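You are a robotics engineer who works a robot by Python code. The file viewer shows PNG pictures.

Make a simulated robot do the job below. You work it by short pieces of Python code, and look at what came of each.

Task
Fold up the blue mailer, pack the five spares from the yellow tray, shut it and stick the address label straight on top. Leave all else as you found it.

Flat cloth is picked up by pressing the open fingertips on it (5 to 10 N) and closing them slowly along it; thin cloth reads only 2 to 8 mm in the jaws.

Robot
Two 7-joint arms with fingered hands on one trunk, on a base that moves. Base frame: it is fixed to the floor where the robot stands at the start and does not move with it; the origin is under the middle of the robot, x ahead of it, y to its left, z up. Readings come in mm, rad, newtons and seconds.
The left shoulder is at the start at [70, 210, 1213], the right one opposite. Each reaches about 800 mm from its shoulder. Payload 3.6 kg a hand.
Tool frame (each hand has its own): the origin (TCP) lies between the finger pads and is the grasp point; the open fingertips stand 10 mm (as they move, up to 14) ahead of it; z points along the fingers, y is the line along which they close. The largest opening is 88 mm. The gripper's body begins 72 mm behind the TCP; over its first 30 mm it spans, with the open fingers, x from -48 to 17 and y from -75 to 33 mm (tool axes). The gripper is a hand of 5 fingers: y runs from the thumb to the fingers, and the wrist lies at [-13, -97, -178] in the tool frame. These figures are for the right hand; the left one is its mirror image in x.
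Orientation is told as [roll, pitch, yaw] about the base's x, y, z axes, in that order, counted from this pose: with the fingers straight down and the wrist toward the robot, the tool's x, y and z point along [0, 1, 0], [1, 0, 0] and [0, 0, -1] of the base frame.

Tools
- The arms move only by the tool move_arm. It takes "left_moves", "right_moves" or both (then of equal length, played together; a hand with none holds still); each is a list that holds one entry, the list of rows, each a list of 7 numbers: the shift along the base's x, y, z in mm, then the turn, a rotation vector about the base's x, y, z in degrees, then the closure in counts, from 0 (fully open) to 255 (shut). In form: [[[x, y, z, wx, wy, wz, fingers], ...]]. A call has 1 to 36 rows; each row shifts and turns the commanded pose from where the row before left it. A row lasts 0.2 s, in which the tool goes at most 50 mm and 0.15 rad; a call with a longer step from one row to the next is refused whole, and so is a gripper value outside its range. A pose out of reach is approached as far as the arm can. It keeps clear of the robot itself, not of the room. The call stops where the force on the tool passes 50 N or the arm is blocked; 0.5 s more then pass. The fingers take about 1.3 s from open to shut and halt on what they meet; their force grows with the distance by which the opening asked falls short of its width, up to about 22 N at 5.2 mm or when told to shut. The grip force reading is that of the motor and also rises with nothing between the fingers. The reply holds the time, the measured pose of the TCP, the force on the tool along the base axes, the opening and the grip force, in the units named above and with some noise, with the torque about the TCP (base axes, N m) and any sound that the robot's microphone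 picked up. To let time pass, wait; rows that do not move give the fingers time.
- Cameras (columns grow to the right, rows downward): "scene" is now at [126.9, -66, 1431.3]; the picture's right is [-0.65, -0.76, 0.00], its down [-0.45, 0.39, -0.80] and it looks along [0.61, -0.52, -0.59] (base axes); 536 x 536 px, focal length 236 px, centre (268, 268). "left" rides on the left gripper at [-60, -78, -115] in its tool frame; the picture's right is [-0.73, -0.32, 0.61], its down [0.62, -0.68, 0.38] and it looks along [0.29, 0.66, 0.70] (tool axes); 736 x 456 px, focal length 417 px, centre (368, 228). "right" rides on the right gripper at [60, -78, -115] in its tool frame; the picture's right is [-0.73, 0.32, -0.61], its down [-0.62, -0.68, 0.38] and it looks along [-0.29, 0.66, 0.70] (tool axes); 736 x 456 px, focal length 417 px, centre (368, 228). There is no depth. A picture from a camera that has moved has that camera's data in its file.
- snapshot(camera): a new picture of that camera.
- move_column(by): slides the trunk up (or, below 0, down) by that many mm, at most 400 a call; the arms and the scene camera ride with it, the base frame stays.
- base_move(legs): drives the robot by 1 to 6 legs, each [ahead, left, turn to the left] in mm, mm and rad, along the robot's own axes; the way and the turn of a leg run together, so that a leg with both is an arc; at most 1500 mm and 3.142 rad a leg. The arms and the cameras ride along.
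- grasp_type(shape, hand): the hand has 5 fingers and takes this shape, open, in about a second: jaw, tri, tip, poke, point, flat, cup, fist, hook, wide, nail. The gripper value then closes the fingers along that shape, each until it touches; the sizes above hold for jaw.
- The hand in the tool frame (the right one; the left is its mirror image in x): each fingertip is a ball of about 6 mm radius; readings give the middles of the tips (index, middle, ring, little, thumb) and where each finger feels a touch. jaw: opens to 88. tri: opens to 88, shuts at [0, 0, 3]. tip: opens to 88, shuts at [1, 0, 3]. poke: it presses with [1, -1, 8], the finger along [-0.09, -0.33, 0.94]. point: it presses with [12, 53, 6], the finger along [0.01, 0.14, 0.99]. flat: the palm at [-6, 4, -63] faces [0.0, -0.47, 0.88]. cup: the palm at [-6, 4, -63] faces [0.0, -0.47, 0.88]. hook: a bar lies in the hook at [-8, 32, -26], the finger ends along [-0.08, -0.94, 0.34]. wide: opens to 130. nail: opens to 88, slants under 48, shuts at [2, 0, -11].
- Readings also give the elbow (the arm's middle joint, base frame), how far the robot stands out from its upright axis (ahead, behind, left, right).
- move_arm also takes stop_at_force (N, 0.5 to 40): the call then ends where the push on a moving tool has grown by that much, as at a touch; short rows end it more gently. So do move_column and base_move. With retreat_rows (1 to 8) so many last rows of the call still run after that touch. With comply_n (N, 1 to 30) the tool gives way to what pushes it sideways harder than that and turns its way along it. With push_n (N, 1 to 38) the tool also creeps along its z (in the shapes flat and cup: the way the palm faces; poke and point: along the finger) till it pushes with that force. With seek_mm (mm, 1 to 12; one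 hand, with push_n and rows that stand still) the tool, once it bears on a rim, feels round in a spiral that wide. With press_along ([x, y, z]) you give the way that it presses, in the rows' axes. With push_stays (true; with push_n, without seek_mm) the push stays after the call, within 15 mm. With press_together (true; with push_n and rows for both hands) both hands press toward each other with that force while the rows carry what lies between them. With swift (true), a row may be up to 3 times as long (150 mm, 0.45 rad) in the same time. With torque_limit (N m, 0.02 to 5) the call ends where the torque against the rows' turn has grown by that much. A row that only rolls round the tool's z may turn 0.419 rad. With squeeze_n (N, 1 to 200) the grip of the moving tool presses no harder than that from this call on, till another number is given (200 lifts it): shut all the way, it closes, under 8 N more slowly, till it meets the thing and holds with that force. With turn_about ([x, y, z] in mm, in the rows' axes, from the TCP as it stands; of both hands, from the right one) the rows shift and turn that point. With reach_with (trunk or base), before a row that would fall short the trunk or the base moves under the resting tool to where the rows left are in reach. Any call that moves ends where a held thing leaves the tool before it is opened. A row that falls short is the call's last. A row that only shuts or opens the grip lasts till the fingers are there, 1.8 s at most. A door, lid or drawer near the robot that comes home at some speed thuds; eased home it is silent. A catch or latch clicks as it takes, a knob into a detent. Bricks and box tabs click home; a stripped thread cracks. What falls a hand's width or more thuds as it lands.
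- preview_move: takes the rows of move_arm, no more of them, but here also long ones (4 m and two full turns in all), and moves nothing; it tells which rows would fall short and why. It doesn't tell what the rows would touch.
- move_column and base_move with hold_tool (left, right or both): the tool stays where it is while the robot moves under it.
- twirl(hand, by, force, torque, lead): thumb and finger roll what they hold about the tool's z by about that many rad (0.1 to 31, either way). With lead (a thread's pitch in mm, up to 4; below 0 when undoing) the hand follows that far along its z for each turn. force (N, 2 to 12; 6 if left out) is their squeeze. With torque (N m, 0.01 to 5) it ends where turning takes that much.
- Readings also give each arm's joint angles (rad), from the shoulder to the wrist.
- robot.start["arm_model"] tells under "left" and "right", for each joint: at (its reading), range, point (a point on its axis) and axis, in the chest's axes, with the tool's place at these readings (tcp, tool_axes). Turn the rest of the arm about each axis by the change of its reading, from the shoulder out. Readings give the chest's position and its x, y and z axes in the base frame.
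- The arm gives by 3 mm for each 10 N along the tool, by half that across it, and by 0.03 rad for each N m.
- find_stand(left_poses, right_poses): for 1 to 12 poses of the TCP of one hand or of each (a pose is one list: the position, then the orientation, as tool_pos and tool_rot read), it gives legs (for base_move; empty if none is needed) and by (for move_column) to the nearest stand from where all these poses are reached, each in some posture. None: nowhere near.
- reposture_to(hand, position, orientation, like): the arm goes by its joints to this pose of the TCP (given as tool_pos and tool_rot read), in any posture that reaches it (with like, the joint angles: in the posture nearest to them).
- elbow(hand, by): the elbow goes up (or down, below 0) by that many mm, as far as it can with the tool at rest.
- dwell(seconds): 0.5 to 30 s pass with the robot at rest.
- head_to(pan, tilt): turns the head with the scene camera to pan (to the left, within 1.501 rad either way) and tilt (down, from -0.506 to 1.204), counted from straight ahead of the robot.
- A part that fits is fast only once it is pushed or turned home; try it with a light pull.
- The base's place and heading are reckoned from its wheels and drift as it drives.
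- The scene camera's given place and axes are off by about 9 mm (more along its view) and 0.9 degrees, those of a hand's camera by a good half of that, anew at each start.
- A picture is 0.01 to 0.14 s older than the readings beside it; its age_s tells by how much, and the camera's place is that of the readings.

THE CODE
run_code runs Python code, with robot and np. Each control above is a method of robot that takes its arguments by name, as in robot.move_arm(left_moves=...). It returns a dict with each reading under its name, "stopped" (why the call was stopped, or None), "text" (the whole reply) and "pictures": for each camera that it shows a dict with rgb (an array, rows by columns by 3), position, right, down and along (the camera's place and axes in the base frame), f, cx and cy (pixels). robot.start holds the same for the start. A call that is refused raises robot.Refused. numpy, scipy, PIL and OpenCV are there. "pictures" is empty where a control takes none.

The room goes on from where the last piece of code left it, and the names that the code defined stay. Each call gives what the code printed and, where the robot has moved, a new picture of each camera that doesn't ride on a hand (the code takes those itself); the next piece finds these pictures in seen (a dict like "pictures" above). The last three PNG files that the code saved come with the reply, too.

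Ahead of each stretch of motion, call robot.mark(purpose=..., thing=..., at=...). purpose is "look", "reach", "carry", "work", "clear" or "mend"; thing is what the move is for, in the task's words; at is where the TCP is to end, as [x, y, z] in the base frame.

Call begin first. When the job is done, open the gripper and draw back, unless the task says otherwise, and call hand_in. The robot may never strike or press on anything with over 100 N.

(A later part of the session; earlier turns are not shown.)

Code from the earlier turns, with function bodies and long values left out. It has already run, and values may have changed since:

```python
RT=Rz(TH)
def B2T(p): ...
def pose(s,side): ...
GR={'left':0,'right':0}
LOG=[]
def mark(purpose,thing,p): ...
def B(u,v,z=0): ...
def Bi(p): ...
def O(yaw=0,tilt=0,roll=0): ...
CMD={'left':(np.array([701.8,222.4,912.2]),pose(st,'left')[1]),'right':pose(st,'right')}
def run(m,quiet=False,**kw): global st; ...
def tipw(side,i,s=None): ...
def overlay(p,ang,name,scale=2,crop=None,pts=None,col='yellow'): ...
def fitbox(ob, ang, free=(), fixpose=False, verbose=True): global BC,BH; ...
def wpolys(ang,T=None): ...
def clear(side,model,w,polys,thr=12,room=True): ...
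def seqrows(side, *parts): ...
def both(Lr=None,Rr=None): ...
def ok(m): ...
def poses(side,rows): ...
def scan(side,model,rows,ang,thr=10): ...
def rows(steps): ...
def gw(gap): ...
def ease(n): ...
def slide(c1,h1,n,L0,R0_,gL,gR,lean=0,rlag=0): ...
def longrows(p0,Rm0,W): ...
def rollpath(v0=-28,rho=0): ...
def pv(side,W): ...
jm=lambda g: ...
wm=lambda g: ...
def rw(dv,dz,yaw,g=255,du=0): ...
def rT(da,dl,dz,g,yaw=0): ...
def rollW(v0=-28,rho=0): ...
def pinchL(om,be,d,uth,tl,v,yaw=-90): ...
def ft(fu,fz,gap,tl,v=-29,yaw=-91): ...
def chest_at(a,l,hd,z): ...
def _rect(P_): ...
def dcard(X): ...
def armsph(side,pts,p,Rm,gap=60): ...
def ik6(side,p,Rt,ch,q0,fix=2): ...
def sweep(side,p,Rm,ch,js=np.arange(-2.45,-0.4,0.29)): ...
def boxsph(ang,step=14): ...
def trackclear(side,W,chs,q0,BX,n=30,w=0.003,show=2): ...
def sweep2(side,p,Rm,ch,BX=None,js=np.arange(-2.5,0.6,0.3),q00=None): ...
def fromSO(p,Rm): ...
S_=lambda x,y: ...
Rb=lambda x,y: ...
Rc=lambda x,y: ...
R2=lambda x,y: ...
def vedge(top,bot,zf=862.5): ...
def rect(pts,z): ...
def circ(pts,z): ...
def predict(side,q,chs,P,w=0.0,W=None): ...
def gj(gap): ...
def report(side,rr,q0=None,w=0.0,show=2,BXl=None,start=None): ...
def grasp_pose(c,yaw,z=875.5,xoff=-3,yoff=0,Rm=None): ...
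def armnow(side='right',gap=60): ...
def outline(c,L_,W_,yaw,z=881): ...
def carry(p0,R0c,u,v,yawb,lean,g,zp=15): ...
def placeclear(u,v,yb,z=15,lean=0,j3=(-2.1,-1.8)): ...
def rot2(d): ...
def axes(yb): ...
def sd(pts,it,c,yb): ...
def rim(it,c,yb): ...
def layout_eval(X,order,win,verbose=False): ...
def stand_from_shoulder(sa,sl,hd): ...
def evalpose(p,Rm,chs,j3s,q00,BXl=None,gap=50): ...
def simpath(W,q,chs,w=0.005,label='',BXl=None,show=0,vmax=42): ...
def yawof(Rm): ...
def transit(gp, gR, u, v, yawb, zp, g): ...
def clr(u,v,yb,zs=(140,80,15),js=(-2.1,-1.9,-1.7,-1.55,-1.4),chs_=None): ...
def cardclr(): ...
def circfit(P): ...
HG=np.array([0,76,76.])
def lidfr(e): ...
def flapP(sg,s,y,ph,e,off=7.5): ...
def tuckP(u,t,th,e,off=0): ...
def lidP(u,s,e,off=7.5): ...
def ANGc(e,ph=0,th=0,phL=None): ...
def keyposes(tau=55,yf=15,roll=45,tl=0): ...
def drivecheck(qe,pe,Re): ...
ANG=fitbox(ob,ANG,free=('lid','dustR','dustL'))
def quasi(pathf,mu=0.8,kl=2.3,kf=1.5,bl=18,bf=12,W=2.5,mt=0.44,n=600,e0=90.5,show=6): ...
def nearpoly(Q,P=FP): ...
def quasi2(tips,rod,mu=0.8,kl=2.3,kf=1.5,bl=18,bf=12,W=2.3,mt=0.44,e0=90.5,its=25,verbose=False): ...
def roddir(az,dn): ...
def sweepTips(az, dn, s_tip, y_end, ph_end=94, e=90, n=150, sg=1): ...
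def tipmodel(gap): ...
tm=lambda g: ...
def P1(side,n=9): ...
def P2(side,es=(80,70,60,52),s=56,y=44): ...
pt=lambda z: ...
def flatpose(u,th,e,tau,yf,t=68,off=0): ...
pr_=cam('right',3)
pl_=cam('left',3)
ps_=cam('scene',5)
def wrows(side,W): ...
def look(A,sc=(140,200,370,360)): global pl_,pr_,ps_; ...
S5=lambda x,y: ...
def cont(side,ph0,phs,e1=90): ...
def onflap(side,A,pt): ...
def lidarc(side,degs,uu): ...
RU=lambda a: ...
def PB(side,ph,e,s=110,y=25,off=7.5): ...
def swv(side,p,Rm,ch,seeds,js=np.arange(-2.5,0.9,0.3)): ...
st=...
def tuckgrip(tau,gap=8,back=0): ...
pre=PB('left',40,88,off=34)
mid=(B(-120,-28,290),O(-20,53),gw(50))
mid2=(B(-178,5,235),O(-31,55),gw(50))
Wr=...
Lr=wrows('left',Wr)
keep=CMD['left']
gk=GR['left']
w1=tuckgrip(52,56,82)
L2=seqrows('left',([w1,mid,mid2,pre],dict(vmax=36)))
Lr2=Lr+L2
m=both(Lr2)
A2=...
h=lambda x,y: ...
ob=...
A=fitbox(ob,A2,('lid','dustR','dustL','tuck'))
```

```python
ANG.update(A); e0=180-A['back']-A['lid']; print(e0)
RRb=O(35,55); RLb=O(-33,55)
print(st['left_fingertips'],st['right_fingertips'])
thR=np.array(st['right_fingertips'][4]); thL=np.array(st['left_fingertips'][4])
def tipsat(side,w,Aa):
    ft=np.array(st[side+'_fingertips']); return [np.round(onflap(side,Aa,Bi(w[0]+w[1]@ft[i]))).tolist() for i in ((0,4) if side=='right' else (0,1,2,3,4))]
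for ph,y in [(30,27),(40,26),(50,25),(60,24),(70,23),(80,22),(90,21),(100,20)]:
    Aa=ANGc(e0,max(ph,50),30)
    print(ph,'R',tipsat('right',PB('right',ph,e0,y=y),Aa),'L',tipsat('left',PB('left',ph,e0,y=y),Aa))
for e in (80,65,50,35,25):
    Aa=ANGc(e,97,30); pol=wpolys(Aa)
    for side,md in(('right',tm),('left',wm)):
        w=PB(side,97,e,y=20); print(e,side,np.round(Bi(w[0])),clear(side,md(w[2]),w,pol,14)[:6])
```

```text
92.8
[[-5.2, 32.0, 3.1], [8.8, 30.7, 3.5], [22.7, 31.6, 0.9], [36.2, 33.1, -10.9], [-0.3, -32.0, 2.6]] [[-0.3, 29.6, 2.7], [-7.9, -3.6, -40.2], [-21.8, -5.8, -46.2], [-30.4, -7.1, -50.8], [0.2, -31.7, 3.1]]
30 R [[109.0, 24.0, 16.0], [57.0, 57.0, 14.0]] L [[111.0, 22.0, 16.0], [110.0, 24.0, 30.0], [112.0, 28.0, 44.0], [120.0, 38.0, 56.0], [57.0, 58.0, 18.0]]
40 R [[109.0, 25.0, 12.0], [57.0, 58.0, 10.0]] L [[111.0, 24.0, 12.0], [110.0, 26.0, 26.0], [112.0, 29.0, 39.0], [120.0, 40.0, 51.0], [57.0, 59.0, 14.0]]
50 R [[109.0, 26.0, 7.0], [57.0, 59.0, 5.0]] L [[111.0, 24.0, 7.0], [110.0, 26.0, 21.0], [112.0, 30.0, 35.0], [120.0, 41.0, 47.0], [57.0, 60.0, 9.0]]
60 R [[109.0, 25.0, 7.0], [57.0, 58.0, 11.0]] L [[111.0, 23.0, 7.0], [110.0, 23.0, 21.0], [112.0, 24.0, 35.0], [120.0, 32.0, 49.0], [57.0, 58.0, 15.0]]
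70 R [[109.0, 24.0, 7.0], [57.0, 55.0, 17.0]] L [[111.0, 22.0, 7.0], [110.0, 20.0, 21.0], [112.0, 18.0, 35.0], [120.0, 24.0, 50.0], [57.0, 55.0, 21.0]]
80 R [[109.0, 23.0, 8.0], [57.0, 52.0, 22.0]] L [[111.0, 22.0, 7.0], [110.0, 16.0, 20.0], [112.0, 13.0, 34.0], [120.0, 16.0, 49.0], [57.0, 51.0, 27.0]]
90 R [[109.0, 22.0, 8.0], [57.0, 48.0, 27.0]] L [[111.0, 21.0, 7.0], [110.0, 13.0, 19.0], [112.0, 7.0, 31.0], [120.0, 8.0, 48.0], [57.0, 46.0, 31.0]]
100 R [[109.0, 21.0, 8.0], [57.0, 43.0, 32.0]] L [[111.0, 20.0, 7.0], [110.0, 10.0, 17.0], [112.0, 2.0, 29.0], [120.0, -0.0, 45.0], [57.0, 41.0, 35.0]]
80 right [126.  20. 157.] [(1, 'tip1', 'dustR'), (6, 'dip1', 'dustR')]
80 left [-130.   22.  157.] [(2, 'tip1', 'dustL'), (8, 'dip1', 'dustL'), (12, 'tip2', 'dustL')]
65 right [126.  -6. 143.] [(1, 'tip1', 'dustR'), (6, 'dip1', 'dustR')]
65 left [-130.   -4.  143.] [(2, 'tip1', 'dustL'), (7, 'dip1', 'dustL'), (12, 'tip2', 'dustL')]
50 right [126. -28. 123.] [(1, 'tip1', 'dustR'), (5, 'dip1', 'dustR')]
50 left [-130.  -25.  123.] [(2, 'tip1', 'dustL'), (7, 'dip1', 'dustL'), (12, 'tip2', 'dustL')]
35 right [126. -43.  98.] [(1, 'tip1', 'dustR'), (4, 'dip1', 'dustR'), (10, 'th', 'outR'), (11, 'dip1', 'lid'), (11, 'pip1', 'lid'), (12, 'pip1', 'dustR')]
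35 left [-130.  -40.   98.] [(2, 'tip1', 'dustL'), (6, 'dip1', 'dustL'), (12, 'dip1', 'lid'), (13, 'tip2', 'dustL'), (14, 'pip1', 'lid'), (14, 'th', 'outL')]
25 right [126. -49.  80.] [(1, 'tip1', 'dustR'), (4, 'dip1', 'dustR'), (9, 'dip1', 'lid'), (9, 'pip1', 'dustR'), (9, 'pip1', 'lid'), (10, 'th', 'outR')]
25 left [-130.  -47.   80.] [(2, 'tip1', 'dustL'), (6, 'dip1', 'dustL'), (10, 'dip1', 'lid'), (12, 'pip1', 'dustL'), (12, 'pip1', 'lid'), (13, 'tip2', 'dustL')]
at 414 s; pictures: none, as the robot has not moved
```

```python
SW=[(48,25.3),(55,24.5),(62,23.8),(69,23.1),(76,22.4),(83,21.7),(89,21.1),(95,20.5),(100,20)]
def sweeprows(side,lead):
    r=seqrows(side,lead); keep=CMD[side]; CMD[side]=lead[0][-1][:2]
    r+=wrows(side,[PB(side,ph,e0,y=y) for ph,y in SW]); CMD[side]=keep; return r
Rr=sweeprows('right',([PB('right',42,e0,y=45,off=36),PB('right',42,e0,y=28,off=13)],dict(n=6)))
Lr=sweeprows('left',([PB('left',42,e0,y=28,off=13)],dict(n=6)))
m=both(Lr,Rr); ok(m)
Aa=ANGc(e0,50,30)
scan('right',tm,Rr[:7],Aa,10); scan('left',wm,Lr[:7],Aa,10)
report('right',Rr,show=4); report('left',Lr,show=4)
# the arc to come
ARC=[PB('right',97,e,y=20) for e in (80,65,50,35,25)]
for side in ('right','left'):
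    keep=CMD[side]; 
    rr=wrows(side,[PB(side,100,e0,y=20)]+[PB(side,97,e,y=20) for e in (80,65,50,35,25)])
    print(robot.preview_move(**{side+'_moves':[rr]})['text'][:400])
    report(side,rr,show=1)
```

```text
15 rows: every row is in reach
r 5 [150.  55. 163.] [(6, 'dip1', 'dustR'), (9, 'th', 'dustR')]
r 6 [143.  51. 163.] [(-2, 'dip1', 'dustR'), (0, 'th', 'dustR'), (2, 'tip1', 'dustR'), (6, 'c2b', 'dustR'), (8, 'c2', 'dustR')]
l 4 [-155.   59.  163.] [(9, 'dip1', 'dustL')]
l 5 [-154.   58.  163.] [(8, 'dip1', 'dustL')]
l 6 [-147.   53.  163.] [(0, 'dip1', 'dustL'), (2, 'tip1', 'dustL'), (5, 'th', 'dustL'), (9, 'pip1', 'dustL'), (9, 'thIP', 'dustL')]
3 [ 785.    1. 1023.] [ 0.4  0.3 -0.4  1.  -0.7  0.7  1.1] e0 m0.71 elb [ 370. -167. 1144.] card 113(12) lid-arm 106 hand 28(1) wall 365
7 [ 769.   38. 1023.] [ 0.4  0.3 -0.4  1.1 -0.8  0.6  1.1] e0 m0.69 elb [ 356. -159. 1133.] card 142(12) lid-arm 84 hand -2(12) wall 381
11 [ 763.   47. 1023.] [ 0.4  0.3 -0.4  1.1 -0.8  0.6  1.1] e0 m0.68 elb [ 350. -157. 1130.] card 152(12) lid-arm 82 hand 0(4) wall 387
14 [ 761.   53. 1023.] [ 0.4  0.3 -0.4  1.1 -0.8  0.5  1.1] e0 m0.68 elb [ 349. -155. 1129.] card 157(12) lid-arm 78 hand 0(4) wall 388
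min card, box-arm, box-hand, wall [113.  79.  -4. 366.]
3 [ 740.  334. 1023.] [ 0.1  0.3 -0.   1.4 -1.   0.5  1.3] e0 m0.67 elb [ 277.  417. 1107.] card 497(13) lid-arm 86 hand 13(2) wall 418
7 [ 732.  321. 1023.] [ 0.1  0.3 -0.   1.4 -1.   0.5  1.3] e0 m0.65 elb [ 268.  412. 1104.] card 486(13) lid-arm 85 hand 3(1) wall 426
11 [ 728.  310. 1023.] [ 0.   0.2 -0.1  1.4 -1.   0.4  1.3] e0 m0.64 elb [ 264.  408. 1102.] card 476(13) lid-arm 82 hand 1(12) wall 429
14 [ 729.  304. 1023.] [ 0.   0.2 -0.1  1.4 -1.   0.4  1.3] e0 m0.63 elb [ 265.  405. 1102.] card 469(13) lid-arm 79 hand 4(5) wall 429
min card, box-arm, box-hand, wall [470.  80.   1. 413.]
every row is in reach
right fingertips at the last pose, as now bent (base frame): [[649.0, -222.0, 964.0], [601.0, -248.0, 961.0], [599.0, -263.0, 962.0], [598.0, -273.0, 964.0], [616.0, -234.0, 914.0]]
0 [ 761.   53. 1023.] [ 0.4  0.3 -0.4  1.1 -0.8  0.5  1.1] e0 m0.68 elb [ 349. -155. 1129.] card 157(12) lid-arm 78 hand 0(4) wall 388
1 [ 738.   49. 1017.] [ 0.3  0.3 -0.4  1.2 -0.8  0.5  1.1] e0 m0.71 elb [ 326. -164. 1122.] card 169(12) lid-arm 99 hand 1(7) wall 412
2 [ 712.   45. 1003.] [ 0.2  0.3 -0.4  1.3 -0.7  0.5  1.1] e0 m0.71 elb [ 303. -167. 1115.] card 180(12) lid-arm 99 hand 6(9) wall 438
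3 [691.  42. 983.] [ 0.1  0.3 -0.4  1.3 -0.7  0.6  1. ] e0 m0.70 elb [ 285. -162. 1109.] card 187(12) lid-arm 96 hand 19(12) wall 459
4 [676.  40. 958.] [ 0.1  0.3 -0.3  1.2 -0.7  0.7  0.9] e0 m0.66 elb [ 276. -153. 1105.] card 187(12) lid-arm 93 hand 12(12) wall 474
5 [669.  39. 940.] [ 0.1  0.2 -0.3  1.1 -0.7  0.7  0.9] e0 m0.63 elb [ 277. -145. 1103.] card 184(12) lid-arm 92 hand 16(12) wall 480
min card, box-arm, box-hand, wall [157.  79.   0. 389.]
every row is in reach
left fingertips at the last pose, as now bent (base frame): [[712.0, -2.0, 964.0], [722.0, 7.0, 963.0], [731.0, 18.0, 966.0], [736.0, 32.0, 973.0], [691.0, 29.0, 912.0]]
0 [ 729.  304. 1023.] [ 0.   0.2 -0.1  1.4 -1.   0.4  1.3] e0 m0.63 elb [ 265.  405. 1102.] card 469(13) lid-arm 79 hand 4(5) wall 429
1 [ 705.  302. 1017.] [-0.   0.2 -0.1  1.5 -1.   0.4  1.2] e0 m0.62 elb [ 241.  403. 1098.] card 471(13) lid-arm 100 hand 0(7) wall 453
2 [ 679.  298. 1003.] [-0.1  0.2 -0.   1.5 -1.   0.5  1.2] e0 m0.58 elb [ 218.  392. 1096.] card 472(13) lid-arm 100 hand 8(6) wall 478
3 [658. 295. 983.] [-0.2  0.1  0.   1.5 -1.   0.5  1.1] e0 m0.53 elb [ 203.  378. 1094.] card 471(13) lid-arm 96 hand 25(12) wall 499
4 [643. 293. 958.] [-0.2  0.1  0.1  1.4 -1.   0.6  1. ] e0 m0.48 elb [ 197.  364. 1093.] card 470(13) lid-arm 94 hand 11(12) wall 515
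5 [637. 292. 940.] [-0.2  0.1  0.1  1.4 -0.9  0.7  0.9] e0 m0.45 elb [ 199.  356. 1092.] card 468(13) lid-arm 93 hand 14(0) wall 521
min card, box-arm, box-hand, wall [469.  80.   0. 430.]
at 414 s; pictures: scene
```

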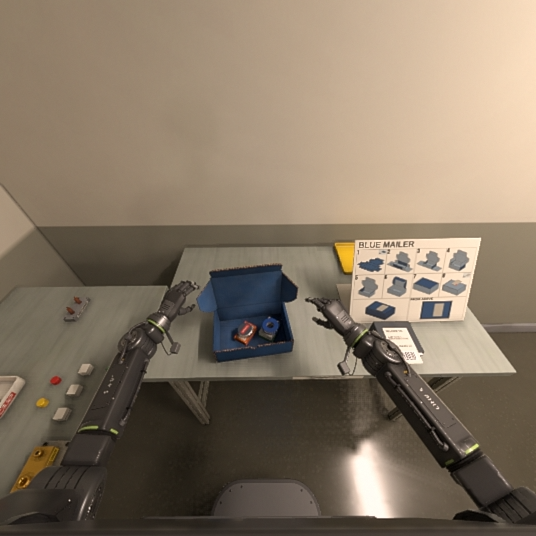

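```python
mark('work','dust flaps of the blue mailer',PB('right',100,e0,y=20)[0])
Lr3=Lr+[[0,0,0,0,0,0,Lr[-1][6]]]*2; Rr3=Rr+[[0,0,0,0,0,0,Rr[-1][6]]]*2
run(both(Lr3,Rr3))
print(st.get('left_touch'),st.get('right_touch'),B2T(st['left_mean force']),B2T(st['right_mean force']))
print(Bi(tipw('right',0)),Bi(tipw('left',0)))
A2=dict(A); A2.update(dustR=97,dustL=97)
look(A2,(140,215,370,375))
```

```text
cmd-meas left [-0.2 -2.9  0.4]
  cmd-meas right [-0.8  2.2 -2. ]
t 417.1 stopped: None
  left [ 729.   307.  1022.8] yaw -24.7 tilt 54.9 roll -0.2 F [-1.2  4.6  0.7] gap 49.3 gf 0.1 q [0.04, 0.22, -0.05, 1.45, -1.04, 0.43, 1.26]
  right [ 762.2   50.8 1025.2] yaw 42.2 tilt 54.9 roll 0.5 F [ 1.6 -4.1 -0.5] gap 48.7 gf 0.0 q [0.34, 0.28, -0.43, 1.16, -0.77, 0.52, 1.13]
  > left_mean force: [0.43, 4.16, 0.76]
  > left_touch: [[-7.6, 32.2, 8.6], -, -, -, -]
  > right_mean force: [-0.32, -4.66, 0.18]
  > right_touch: [[2.2, 33.2, 9.2], -, -, -, -]
  > left joints allow a turn about the tool's z of: [4.014, -1.745]
  > right joints allow a turn about the tool's z of: [1.92, -4.189]
  > stops so far: 1, the hardest at 52 N
[[-7.6, 32.2, 8.6], None, None, None, None] [[2.2, 33.2, 9.2], None, None, None, None] [-1.3  4.   0.8] [ 1.5 -4.4  0.2]
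[115.2  60.3 189.4] [-117.7   61.3  185.8]
at 417 s; pictures: scene, r.png, l.png, s.png
```

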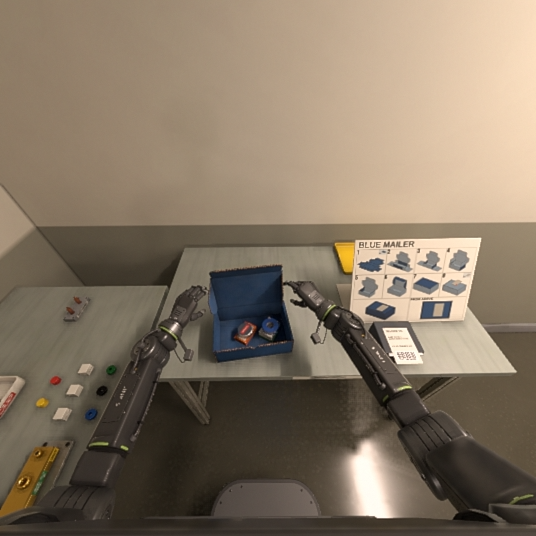

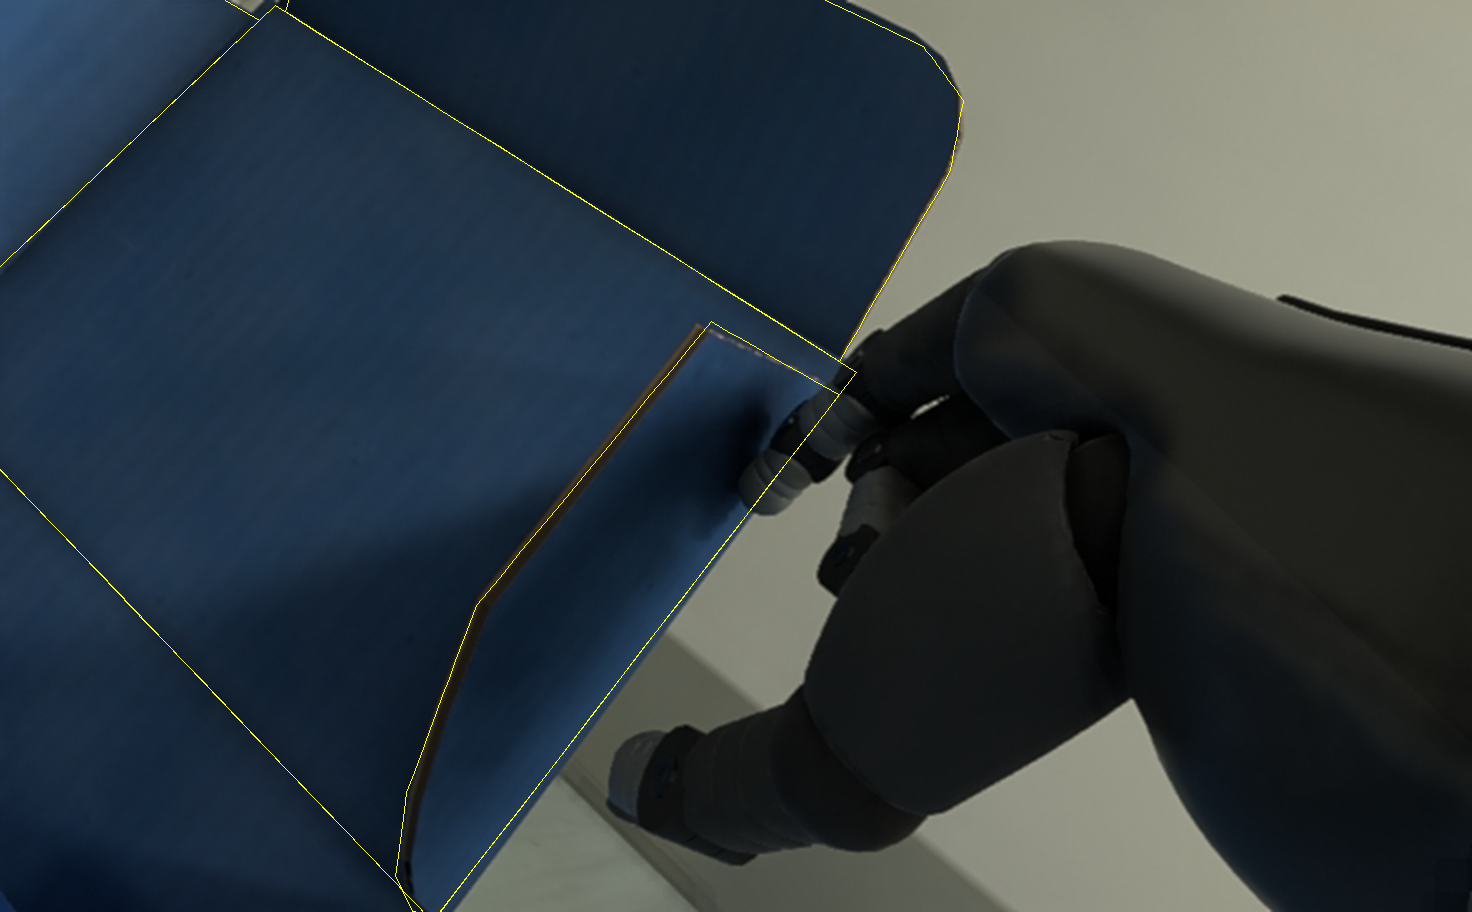

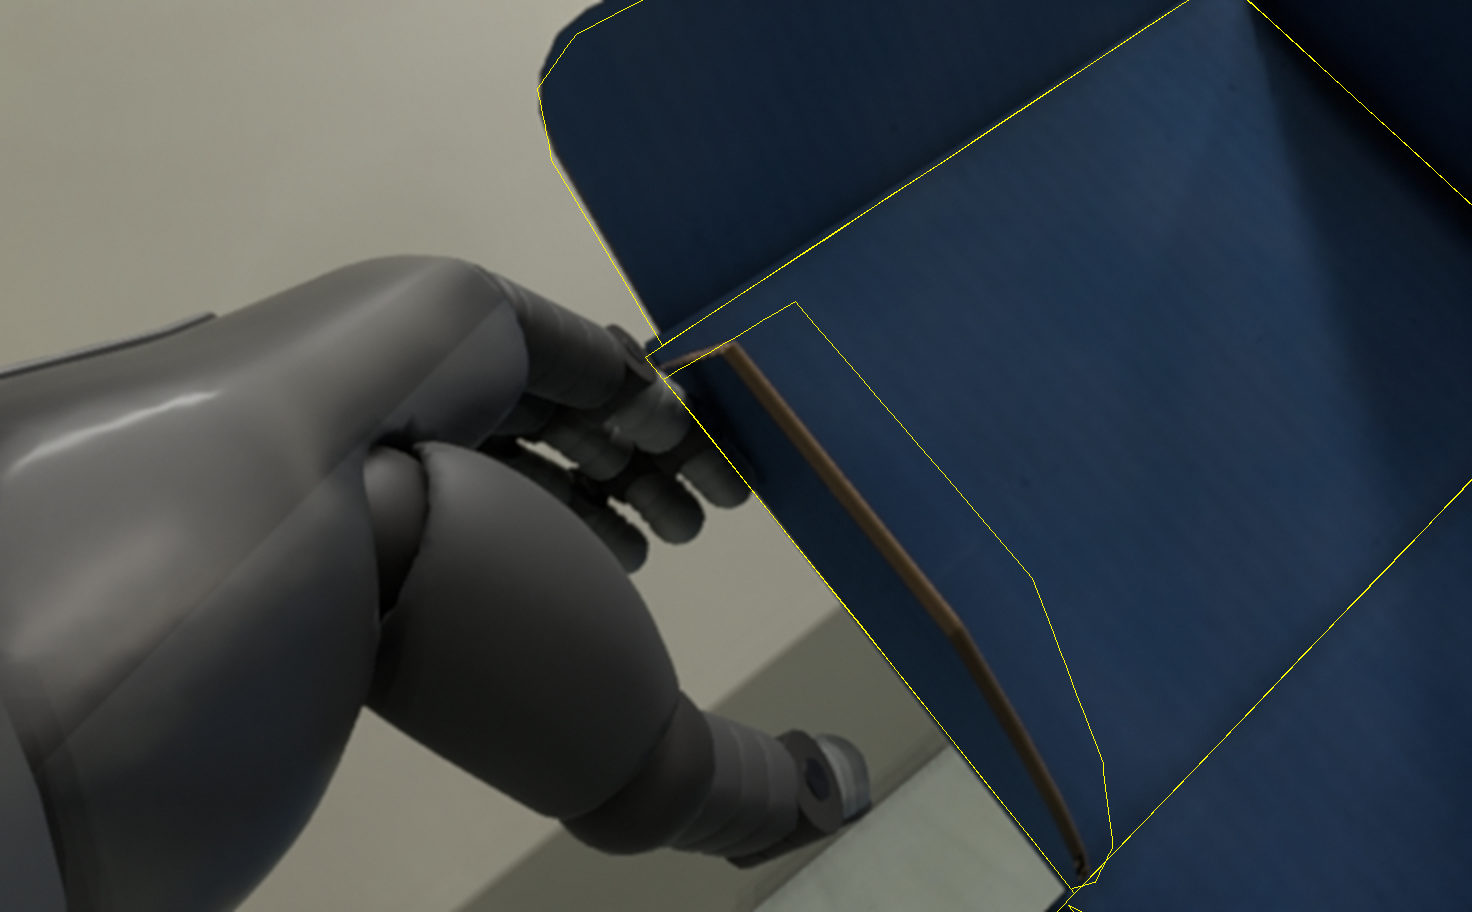

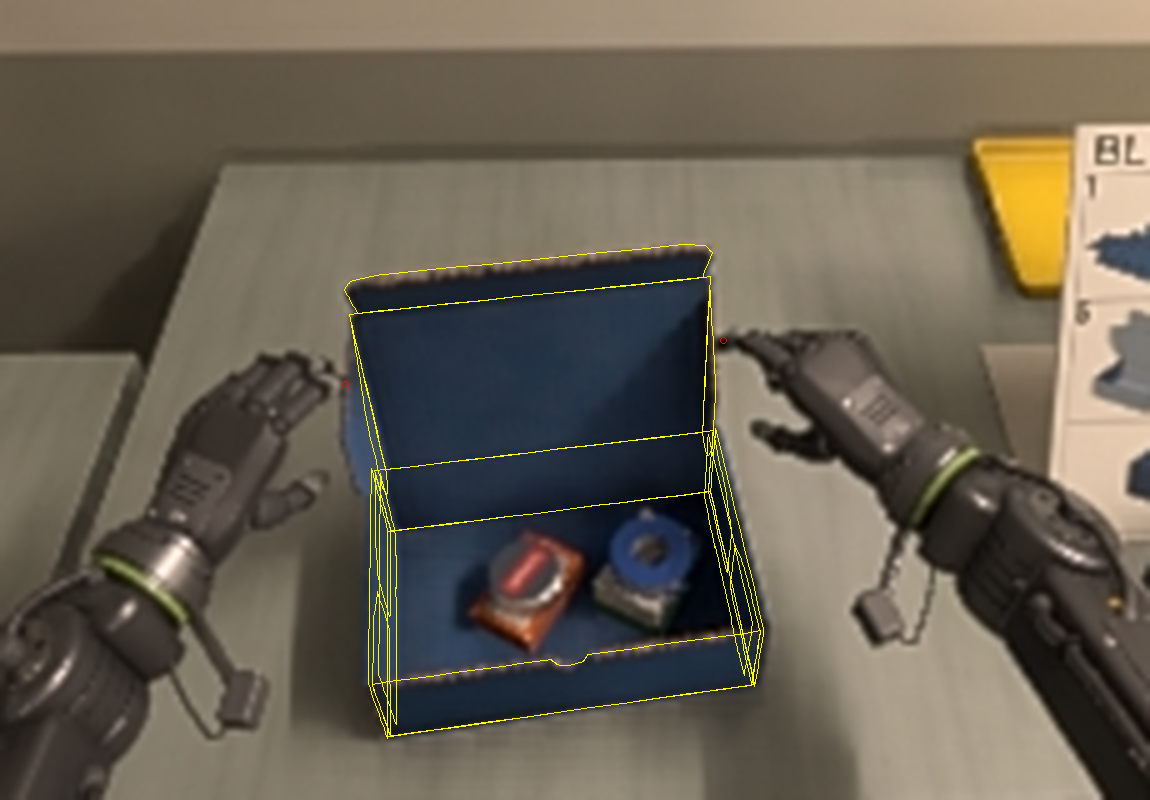

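```python
ob=[(pr_,('dustR',5),h(699,326)),(pr_,('dustR',4),h(484,604)),(pr_,('tuck',3),h(963,100)),(pr_,('lid',3),h(268,6)),
    (pl_,('lid',3),h(649,348)),(pl_,('dustL',5),h(731,345)),(pl_,('dustL',4),h(959,634)),(pl_,('tuck',6),h(539,85)),
    (ps_,('front',0),S5(389,738)),(ps_,('front',1),S5(757,687)),(ps_,('front',5),S5(570,664))]
A=fitbox(ob,A2,('lid','dustR','dustL','tuck'),fixpose=True)
tR=Bi(tipw('right',0)); tL=Bi(tipw('left',0))
def arcrows(side,t0,degs,du):
    r=t0-HG; P=[t0]
    for dg,u in zip(degs,du):
        c,s=np.cos(np.radians(dg)),np.sin(np.radians(dg)); P.append(np.array([t0[0]+u,76+r[1]*c-r[2]*s,76+r[1]*s+r[2]*c]))
    D=np.diff(np.array(P),axis=0)
    return rows([list(d)+[GR[side]] for d in D])
degs=[0,0,2,5,9,13,17,20,20,20]
Lr=arcrows('left',tL,degs,[3,5.5]+[5.5]*8); Rr=arcrows('right',tR,degs,[0,-0.5]+[-0.5]*8)
print(np.round(np.array(Lr)[:,:3],1))
m=both(Lr,Rr)
if ok(m):
    mark('work','lid of the blue mailer',poses('right',Rr)[-1][0])
    run(m)
    print(st.get('left_touch'),st.get('right_touch'),B2T(st['left_mean force']),B2T(st['right_mean force']))
    print(Bi(tipw('right',0)),Bi(tipw('left',0)))
    A2=dict(A); A2.update(dustR=98,dustL=97,lid=A['lid']+20)
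    look(A2,(140,215,370,375))
```

```text
BC [701.  170.3 860. ] BH 8.0 {'front': 89.0, 'back': 90.2, 'earBR': 90, 'earFR': 90, 'outR': 90, 'inR': 180, 'lid': -3.0, 'earBL': 90, 'earFL': 90, 'outL': 90, 'inL': 180, 'dustR': 97.1, 'dustL': -634.9, 'tuck': 31.3} res [ 5.9 -2.2 -3.7  0.6 -0.4 -0.7  3.6 -0.2 -1.6  4.6 -0.8  0.3  4.7  0.2 -0.   1.1  0.6 -0.7 -2.2 -0.8  0.2  0.5]
[[-0.8 -2.9  0. ]
 [-0.7 -2.4  0. ]
 [-3.7  1.  -0.6]
 [-5.5  1.5 -1.1]
 [-7.2  2.  -2. ]
 [-7.1  1.9 -2.5]
 [-6.9  1.9 -3. ]
 [-5.   1.4 -2.6]
 [ 0.   0.   0. ]
 [ 0.   0.   0. ]]
10 rows: every row is in reach
  cmd-meas left [-0.8 -1.  -0.9]
  cmd-meas right [ 0.3 -0.5 -0.1]
t 420.7 stopped: None
  left [ 694.1  294.6 1012.5] yaw -24.9 tilt 55.1 roll -0.3 F [-0.7  1.7  0.6] gap 49.3 gf 0.1 q [-0.06, 0.21, -0.06, 1.52, -0.98, 0.42, 1.18]
  right [ 723.5   48.8 1011.1] yaw 42.6 tilt 54.9 roll 0.2 F [ 0.3 -1.6  0.9] gap 49.4 gf 0.1 q [0.22, 0.31, -0.41, 1.28, -0.76, 0.51, 1.1]
  > left_mean force: [0.19, 1.44, 0.56]
  > left_touch: [[-8.1, 31.9, 8.9], -, -, -, -]
  > right_mean force: [-0.34, -1.06, 0.45]
  > right_touch: [[1.3, 33.6, 10.5], -, -, -, -]
  > left joints allow a turn about the tool's z of: [4.014, -1.222]
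  > right joints allow a turn about the tool's z of: [1.745, -4.189]
  > stops so far: 1, the hardest at 52 N
[[-8.1, 31.9, 8.9], None, None, None, None] [[1.3, 33.6, 10.5], None, None, None, None] [-0.4  1.4  0.6] [ 0.1 -1.1  0.5]
[111.7  21.6 175.3] [-108.3   24.4  175.7]
at 421 s; pictures: scene, r.png, l.png, s.png
```

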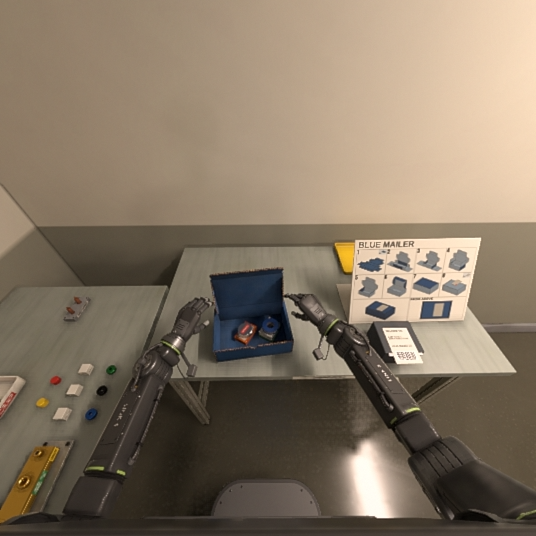

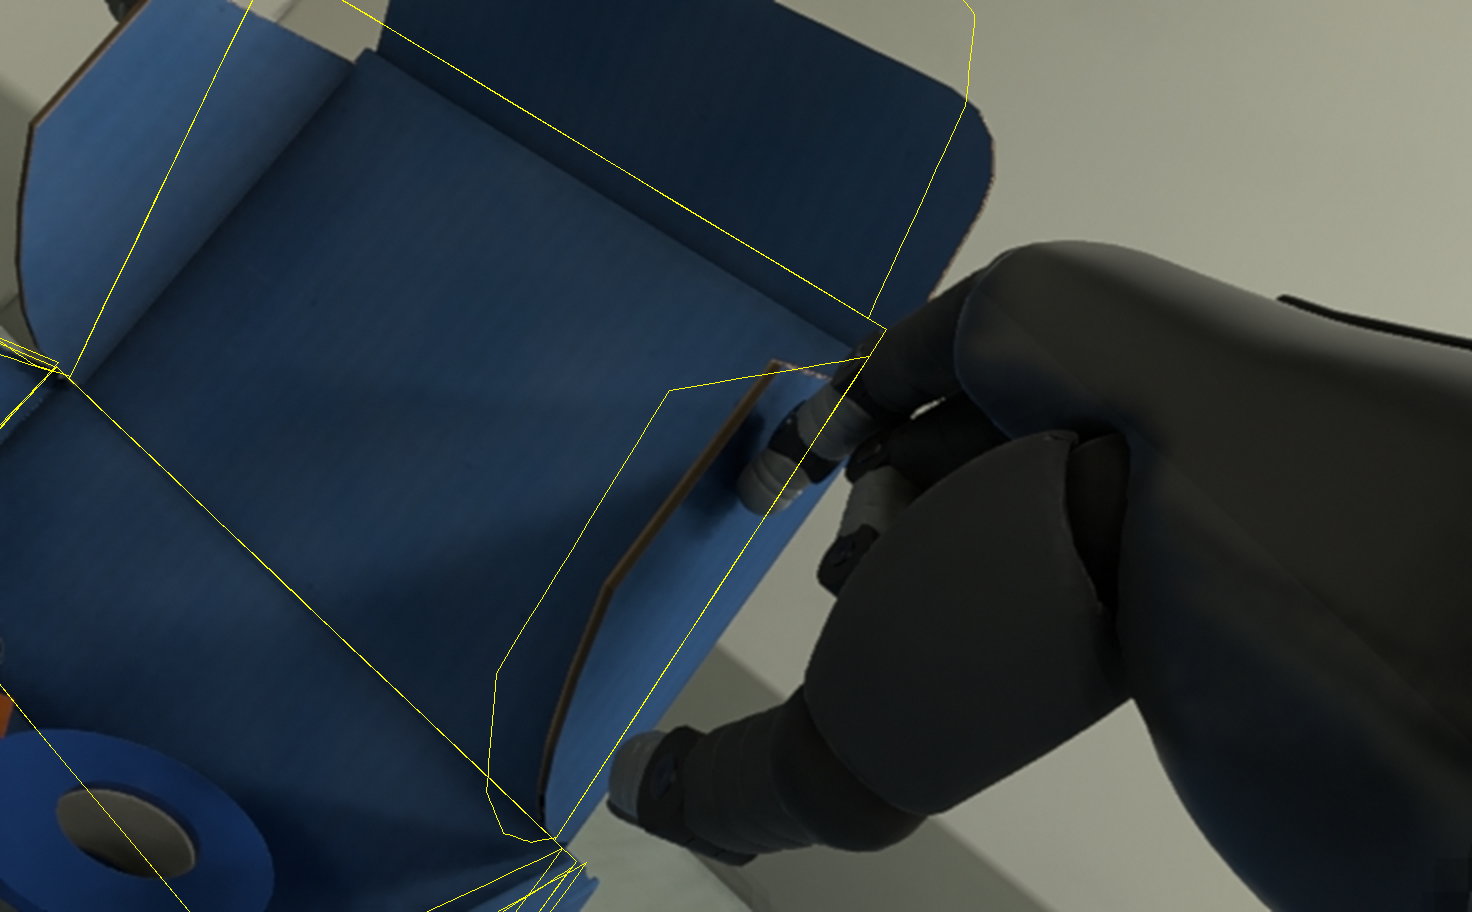

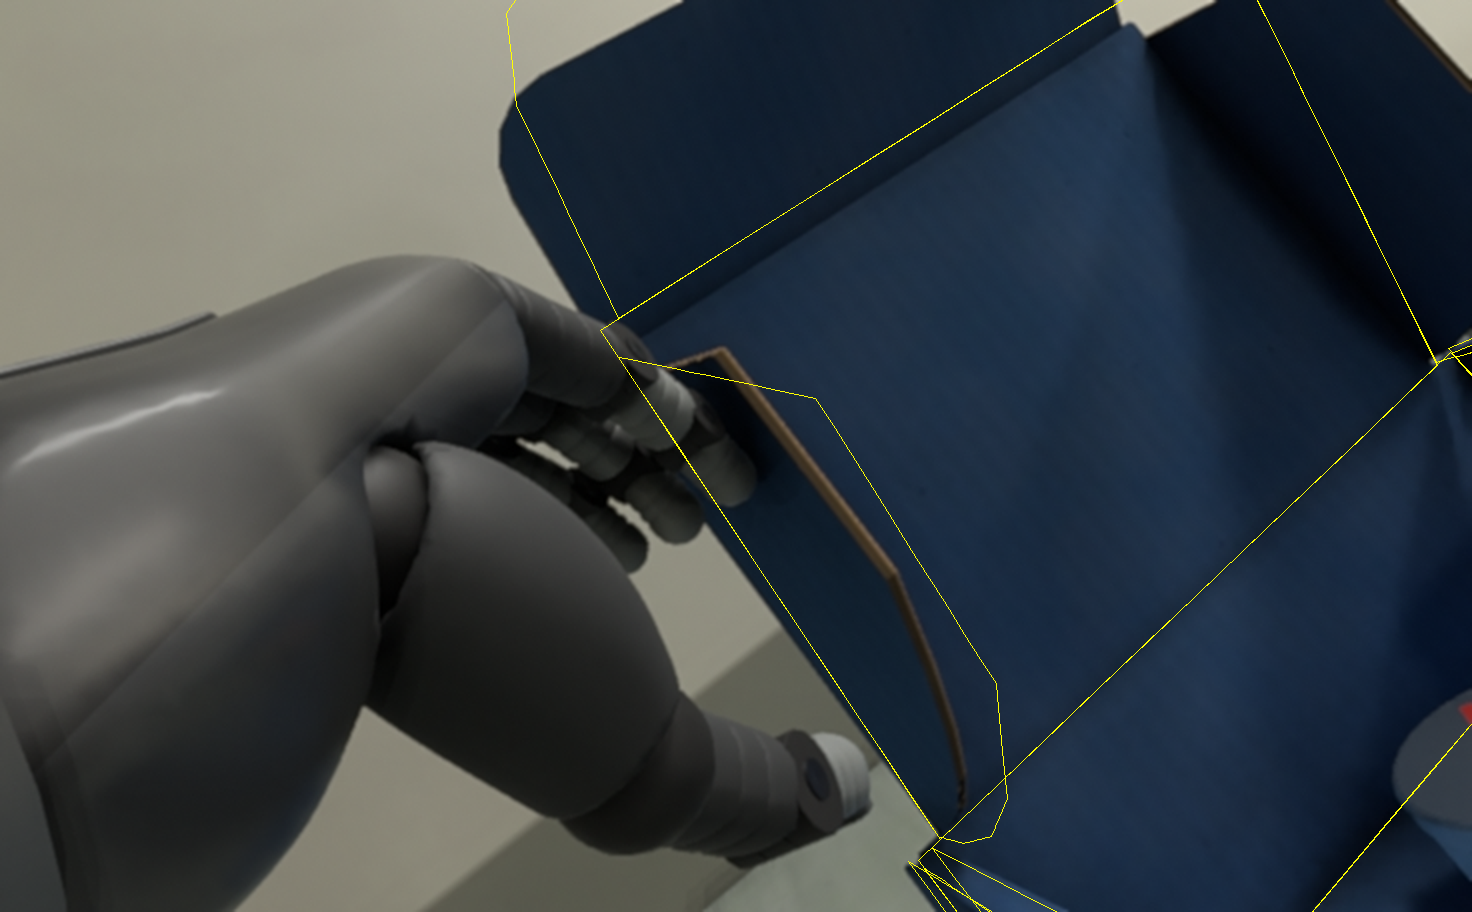

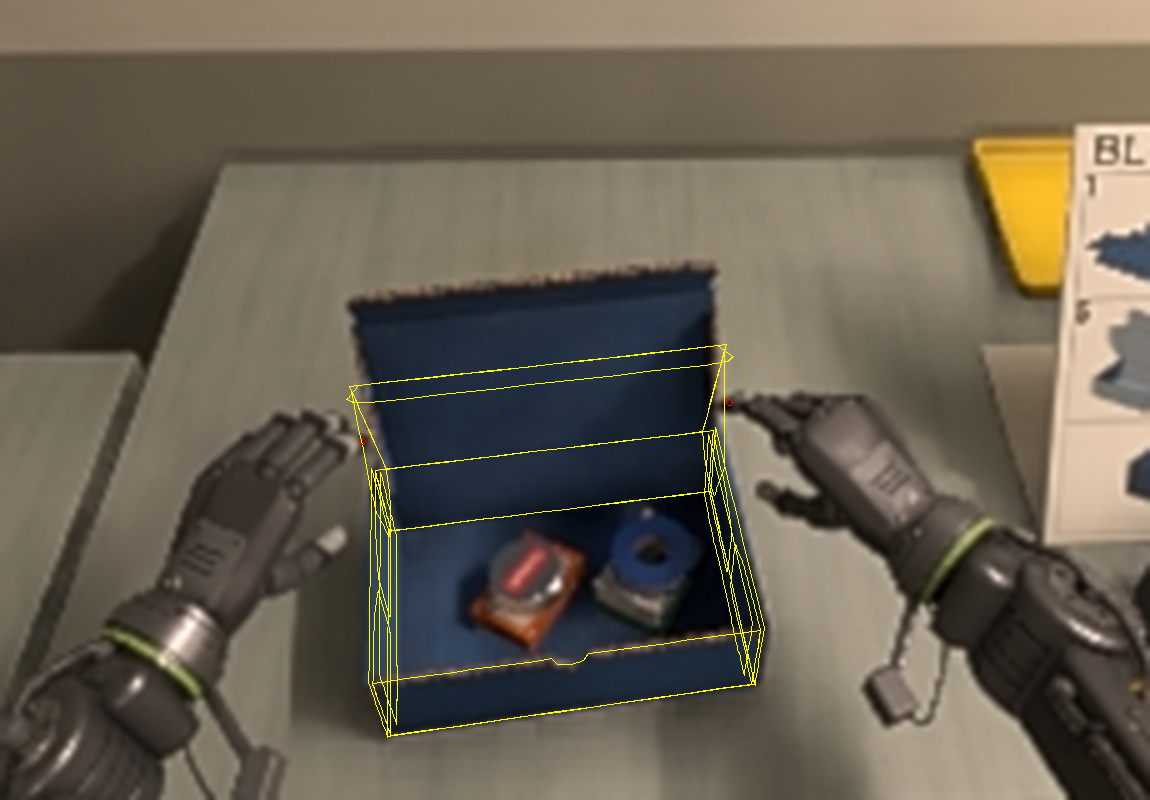

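```python
A2=dict(A); A2.update(dustR=97,dustL=97,lid=0)
ob=[(pr_,('dustR',5),h(776,363)),(pr_,('dustR',4),h(610,586)),(pr_,('tuck',3),h(993,146)),(pr_,('lid',3),h(366,49)),(pr_,('dustL',4),h(33,124)),
    (pl_,('lid',2),h(1131,23)),(pl_,('dustL',5),h(720,351)),(pl_,('dustL',4),h(893,576)),(pl_,('tuck',6),h(501,131)),
    (ps_,('front',0),S5(389,738)),(ps_,('front',1),S5(757,686)),(ps_,('front',5),S5(570,663))]
A=fitbox(ob,A2,('lid','dustR','dustL','tuck'))
for sd in('right','left'): print(sd,onflap(sd,A,Bi(tipw(sd,0))),onflap(sd,A,Bi(tipw(sd,4))))
n=0
for i,s in enumerate(LOG):
    for sd in('right','left'):
        t=s.get(sd+'_touch')
        if not t: continue
        idx=[j for j,x in enumerate(t) if x is not None]
        F=np.array(s.get(sd+'_mean force',s[sd+'_contact_force'])); p,Rm=pose(s,sd); Ft=Rm.T@B2T(F) if False else Rm.T@(RT.T@F)
        if len(idx)<=2 and np.linalg.norm(F)>1.8:
            ft=np.array(s[sd+'_fingertips']); FT=RT.T@F
            print(i,sd[0],s[sd+'_shape'],'t%.0f'%s['time_s'],[(j,np.round(np.array(t[j])-ft[j],1).tolist()) for j in idx],'Ftool',np.round(Ft,1),'FT',np.round(FT,1)); n+=1
print(n,len(LOG))
```

```text
BC [701.4 168.6 860. ] BH 8.0 {'front': 89.0, 'back': 90.2, 'earBR': 90, 'earFR': 90, 'outR': 90, 'inR': 180, 'lid': 0.5, 'earBL': 90, 'earFL': 90, 'outL': 90, 'inL': 180, 'dustR': 98.7, 'dustL': 98.5, 'tuck': 33.3} res [ 3.4 -3.4 -2.2  0.7  0.4 -2.1  2.5 -0.1 -0.3  0.2 -1.1  1.8 -0.7 -1.5  3.8  1.8  0.3  1.2  1.9 -1.1 -1.1 -1.   1.4  0.4]
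right [99.9 52.8  8.6] [48.4 79.2 33.4]
left [100.3  49.7   8. ] [49.7 74.2 36.1]
3 r jaw t20 [(1, [1.3, 2.5, 6.3]), (4, [0.4, 0.7, 5.9])] Ftool [ 0.1 -1.9 -7.5] FT [-1.6 -1.2  7.5]
4 r jaw t21 [(1, [1.6, 2.5, 7.5]), (4, [1.0, 0.0, 6.2])] Ftool [ 0.2 -2.9 -9.8] FT [-2.5 -1.8  9.7]
5 r jaw t22 [(1, [0.7, 2.6, 5.8]), (4, [0.4, 0.9, 6.3])] Ftool [  0.1  -3.6 -10.9] FT [-3.  -2.4 10.8]
6 r jaw t24 [(1, [0.4, 3.3, 6.1]), (4, [0.4, 0.6, 5.6])] Ftool [ 0.1 -2.2 -9.9] FT [-1.9 -1.5  9.9]
7 r jaw t26 [(1, [0.3, 4.4, 7.5])] Ftool [-0.4 -2.1 -9.8] FT [-1.5 -1.8  9.8]
7 l nail t26 [(4, [0.4, 3.6, 4.5])] Ftool [ 0.4 -6.4 -2.5] FT [-5.9  2.8  2.1]
8 r jaw t28 [(1, [2.2, 3.7, 6.9])] Ftool [-0.8 -0.6 -9.3] FT [-0.1 -1.   9.3]
8 l nail t28 [(4, [1.3, 3.5, 7.2])] Ftool [ -0.1 -10.8   0.7] FT [-10.    3.8  -1.4]
9 r jaw t30 [(1, [0.5, 2.2, 6.6])] Ftool [ -0.7  -2.1 -11. ] FT [-1.3 -2.  11. ]
9 l nail t30 [(4, [2.7, 3.6, 7.3])] Ftool [ 1.  -9.7 -9.7] FT [-9.2  4.7  9.1]
10 r jaw t32 [(1, [0.3, 1.2, 6.5])] Ftool [ -0.6  -1.5 -10.4] FT [-1.  -1.5 10.4]
10 l nail t32 [(4, [2.8, -0.8, 5.5])] Ftool [ 1.5  0.5 -9.8] FT [0.5 1.4 9.8]
11 r jaw t34 [(1, [1.0, 2.0, 6.5])] Ftool [  0.2  -2.1 -10.7] FT [-1.8 -1.3 10.6]
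12 r jaw t46 [(1, [1.6, 1.7, 5.9]), (4, [-0.7, -0.6, 5.2])] Ftool [  0.6  -0.9 -10.2] FT [-1.  -0.9 10.2]
13 r jaw t50 [(1, [1.6, 1.5, 5.2]), (4, [0.9, -3.2, 4.9])] Ftool [ -3.5   1.7 -10.8] FT [ 3.7  0.1 10.8]
13 l nail t50 [(4, [3.0, 3.8, 5.9])] Ftool [  0.6 -13.4 -12.2] FT [-13.    5.7  11.2]
14 r jaw t55 [(1, [0.4, 3.3, 6.8]), (4, [0.0, -0.9, 5.5])] Ftool [  2.1  -1.  -12.4] FT [-2.4 -0.4 12.4]
15 r jaw t62 [(1, [0.9, 2.5, 6.2]), (4, [-0.5, -1.4, 6.2])] Ftool [  3.1  -2.7 -11.8] FT [-4.  -1.6 11.7]
15 l nail t62 [(0, [-1.5, -5.1, 3.9]), (4, [-0.3, 3.7, 0.4])] Ftool [ 1.6  0.9 -0.4] FT [1.3 1.2 0.5]
17 l nail t70 [(0, [4.2, -4.1, 4.2]), (4, [-1.0, 4.0, -2.3])] Ftool [ 0.4  1.6 -3.6] FT [-0.2  0.6  3.9]
25 r poke t96 [(0, [11.2, 19.2, -56.1]), (4, [12.7, -21.9, -31.3])] Ftool [-2.2 -0.6  0.3] FT [-0.1 -0.6 -2.2]
25 l nail t96 [(0, [-2.1, -1.2, 7.9])] Ftool [ 2.7 -0.4 -4.6] FT [1.  0.1 5.2]
26 r poke t98 [(0, [6.3, 4.5, -15.9]), (4, [13.2, -22.7, -27.3])] Ftool [-11.6  -5.   -4.6] FT [ 0.2 -9.5 -9.5]
26 l nail t98 [(0, [-2.5, -0.1, 5.1])] Ftool [ 13.4  -4.5 -36. ] FT [ 1.7  5.5 38.2]
27 r poke t100 [(0, [3.8, 0.5, 1.5]), (4, [12.1, -23.4, -27.9])] Ftool [-4.  -1.3  0.3] FT [ 0.  -1.1 -4.1]
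27 l nail t100 [(0, [-2.9, -1.9, 7.2])] Ftool [  4.   -3.9 -13.8] FT [ 0.2  4.2 14.3]
28 r poke t102 [(0, [2.6, -0.5, 4.6])] Ftool [-1.2  2.2 -3.6] FT [ 2.9 -2.9  1.6]
28 l nail t102 [(0, [-3.2, -1.3, 6.3]), (4, [-4.8, 4.4, 5.0])] Ftool [  7.3  -3.  -20.9] FT [ 0.5  3.3 22.1]
29 r poke t104 [(0, [1.9, 0.1, 5.3])] Ftool [-1.3  0.7 -1.2] FT [ 1.4 -1.2  0.7]
29 l nail t104 [(0, [-2.5, -1.4, 6.7]), (4, [-4.6, 2.9, 5.7])] Ftool [  6.1  -1.1 -20.5] FT [-0.9  1.6 21.4]
30 r poke t107 [(0, [3.0, -0.7, 4.7])] Ftool [-3.2  2.3 -4.3] FT [ 3.3 -3.3  3.5]
30 l nail t107 [(0, [-2.3, -1.7, 6.6]), (4, [-4.4, 3.7, 6.0])] Ftool [  6.8  -0.9 -20.5] FT [-0.4  1.2 21.6]
31 l nail t110 [(0, [-2.8, -2.4, 6.1]), (4, [-4.4, 3.1, 5.6])] Ftool [  6.5  -0.6 -20.3] FT [-0.7  0.9 21.3]
32 l nail t114 [(0, [-2.8, -1.4, 6.5]), (4, [-4.7, 2.9, 5.8])] Ftool [  7.   -0.2 -19.8] FT [-0.2  0.4 21. ]
33 l nail t116 [(0, [-2.7, -1.9, 7.1]), (4, [-5.3, 3.2, 6.2])] Ftool [ 7.2 -0.9 -7.5] FT [ 4.2 -0.2  9.5]
42 r jaw t146 [(1, [1.2, 2.5, 6.1])] Ftool [ 0.4 -1.1 -1.5] FT [-1.  -1.2  1.1]
44 r jaw t174 [(1, [-1.1, 3.1, 5.1])] Ftool [-0.8  0.4 -2. ] FT [ 0.6 -0.6  2. ]
48 l jaw t191 [(4, [2.4, 4.7, 2.0])] Ftool [-1.9 -3.4 -5.9] FT [-6.1  2.8  2.1]
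49 l jaw t193 [(0, [4.2, -2.4, 2.2]), (4, [2.0, 2.9, 2.9])] Ftool [-4.3  4.4 -4.5] FT [-2.7 -3.3  6.3]
52 l wide t200 [(0, [-4.4, -6.6, -10.5]), (4, [-2.4, 13.8, -2.4])] Ftool [  8.2  -2.2 -23.7] FT [ 2.5  7.7 23.9]
53 l wide t203 [(0, [-3.7, -6.6, -7.8]), (4, [0.7, 16.4, -3.8])] Ftool [ 1.9 -0.2 -9.3] FT [0.8 1.7 9.3]
54 l wide t204 [(0, [-3.9, -4.6, -9.4]), (4, [-2.7, 13.8, -5.3])] Ftool [ 2.1  0.1 -2.9] FT [1.1 1.8 2.9]
55 l wide t206 [(0, [-4.3, -7.8, -10.6]), (4, [-0.7, 13.3, -9.2])] Ftool [ 0.8  0.  -3.9] FT [0.5 0.6 3.9]
57 l wide t211 [(0, [-6.2, -5.1, -18.1]), (4, [-4.4, 10.3, -21.6])] Ftool [ 2.   0.5 -0.4] FT [1.4 1.5 0.4]
58 r jaw t213 [(0, [1.0, -4.4, 1.3]), (4, [0.0, 4.0, 0.4])] Ftool [  9.9  -1.4 -25.7] FT [-3.3  0.2 27.4]
59 r jaw t215 [(0, [-0.8, -4.4, 0.5]), (4, [0.0, 3.3, -0.5])] Ftool [  6.1  -0.5 -17.8] FT [-1.3  0.2 18.8]
60 r jaw t218 [(0, [0.6, -4.0, 0.4]), (4, [-0.1, 5.8, 0.5])] Ftool [-0.1  1.2 -3.4] FT [1.5 0.6 3.2]
67 l wide t242 [(1, [-1.4, -0.9, 6.8]), (4, [1.2, -0.3, 5.6])] Ftool [-2.6 -0.1 -9.9] FT [-2.9  1.2  9.7]
112 r tip t366 [(0, [3.0, 1.6, 7.5]), (4, [2.5, -1.5, 8.2])] Ftool [ 1.6 -0.7 -0.6] FT [0.5 1.6 0.6]
119 r tip t383 [(0, [1.0, -3.2, -0.1]), (4, [-0.2, 4.1, -0.7])] Ftool [ 0.7 -0.8  1.7] FT [-1.   0.5 -1.7]
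122 r tip t391 [(0, [8.3, 1.6, -27.1])] Ftool [-3.5 -1.2 -3.2] FT [-0.6 -4.8  0.8]
122 l wide t391 [(0, [-5.6, 2.8, -28.9])] Ftool [ 4.6 -0.6 -2.6] FT [-0.8  5.2  1. ]
123 r tip t395 [(0, [3.0, 3.7, 6.3])] Ftool [-2.6 -1.  -0.7] FT [ 0.6 -2.8 -0.4]
123 l wide t395 [(0, [-2.6, 3.1, 5.6])] Ftool [ 2.6 -0.6 -0.8] FT [-0.1  2.8 -0.1]
131 r tip t417 [(0, [1.7, 1.9, 6.7])] Ftool [-4.3 -0.9 -1.6] FT [ 1.5 -4.4  0.2]
131 l wide t417 [(0, [-3.9, 2.1, 5.7])] Ftool [ 3.1 -1.  -2.7] FT [-1.3  4.   0.8]
56 133
at 421 s; pictures: none, as the robot has not moved
```

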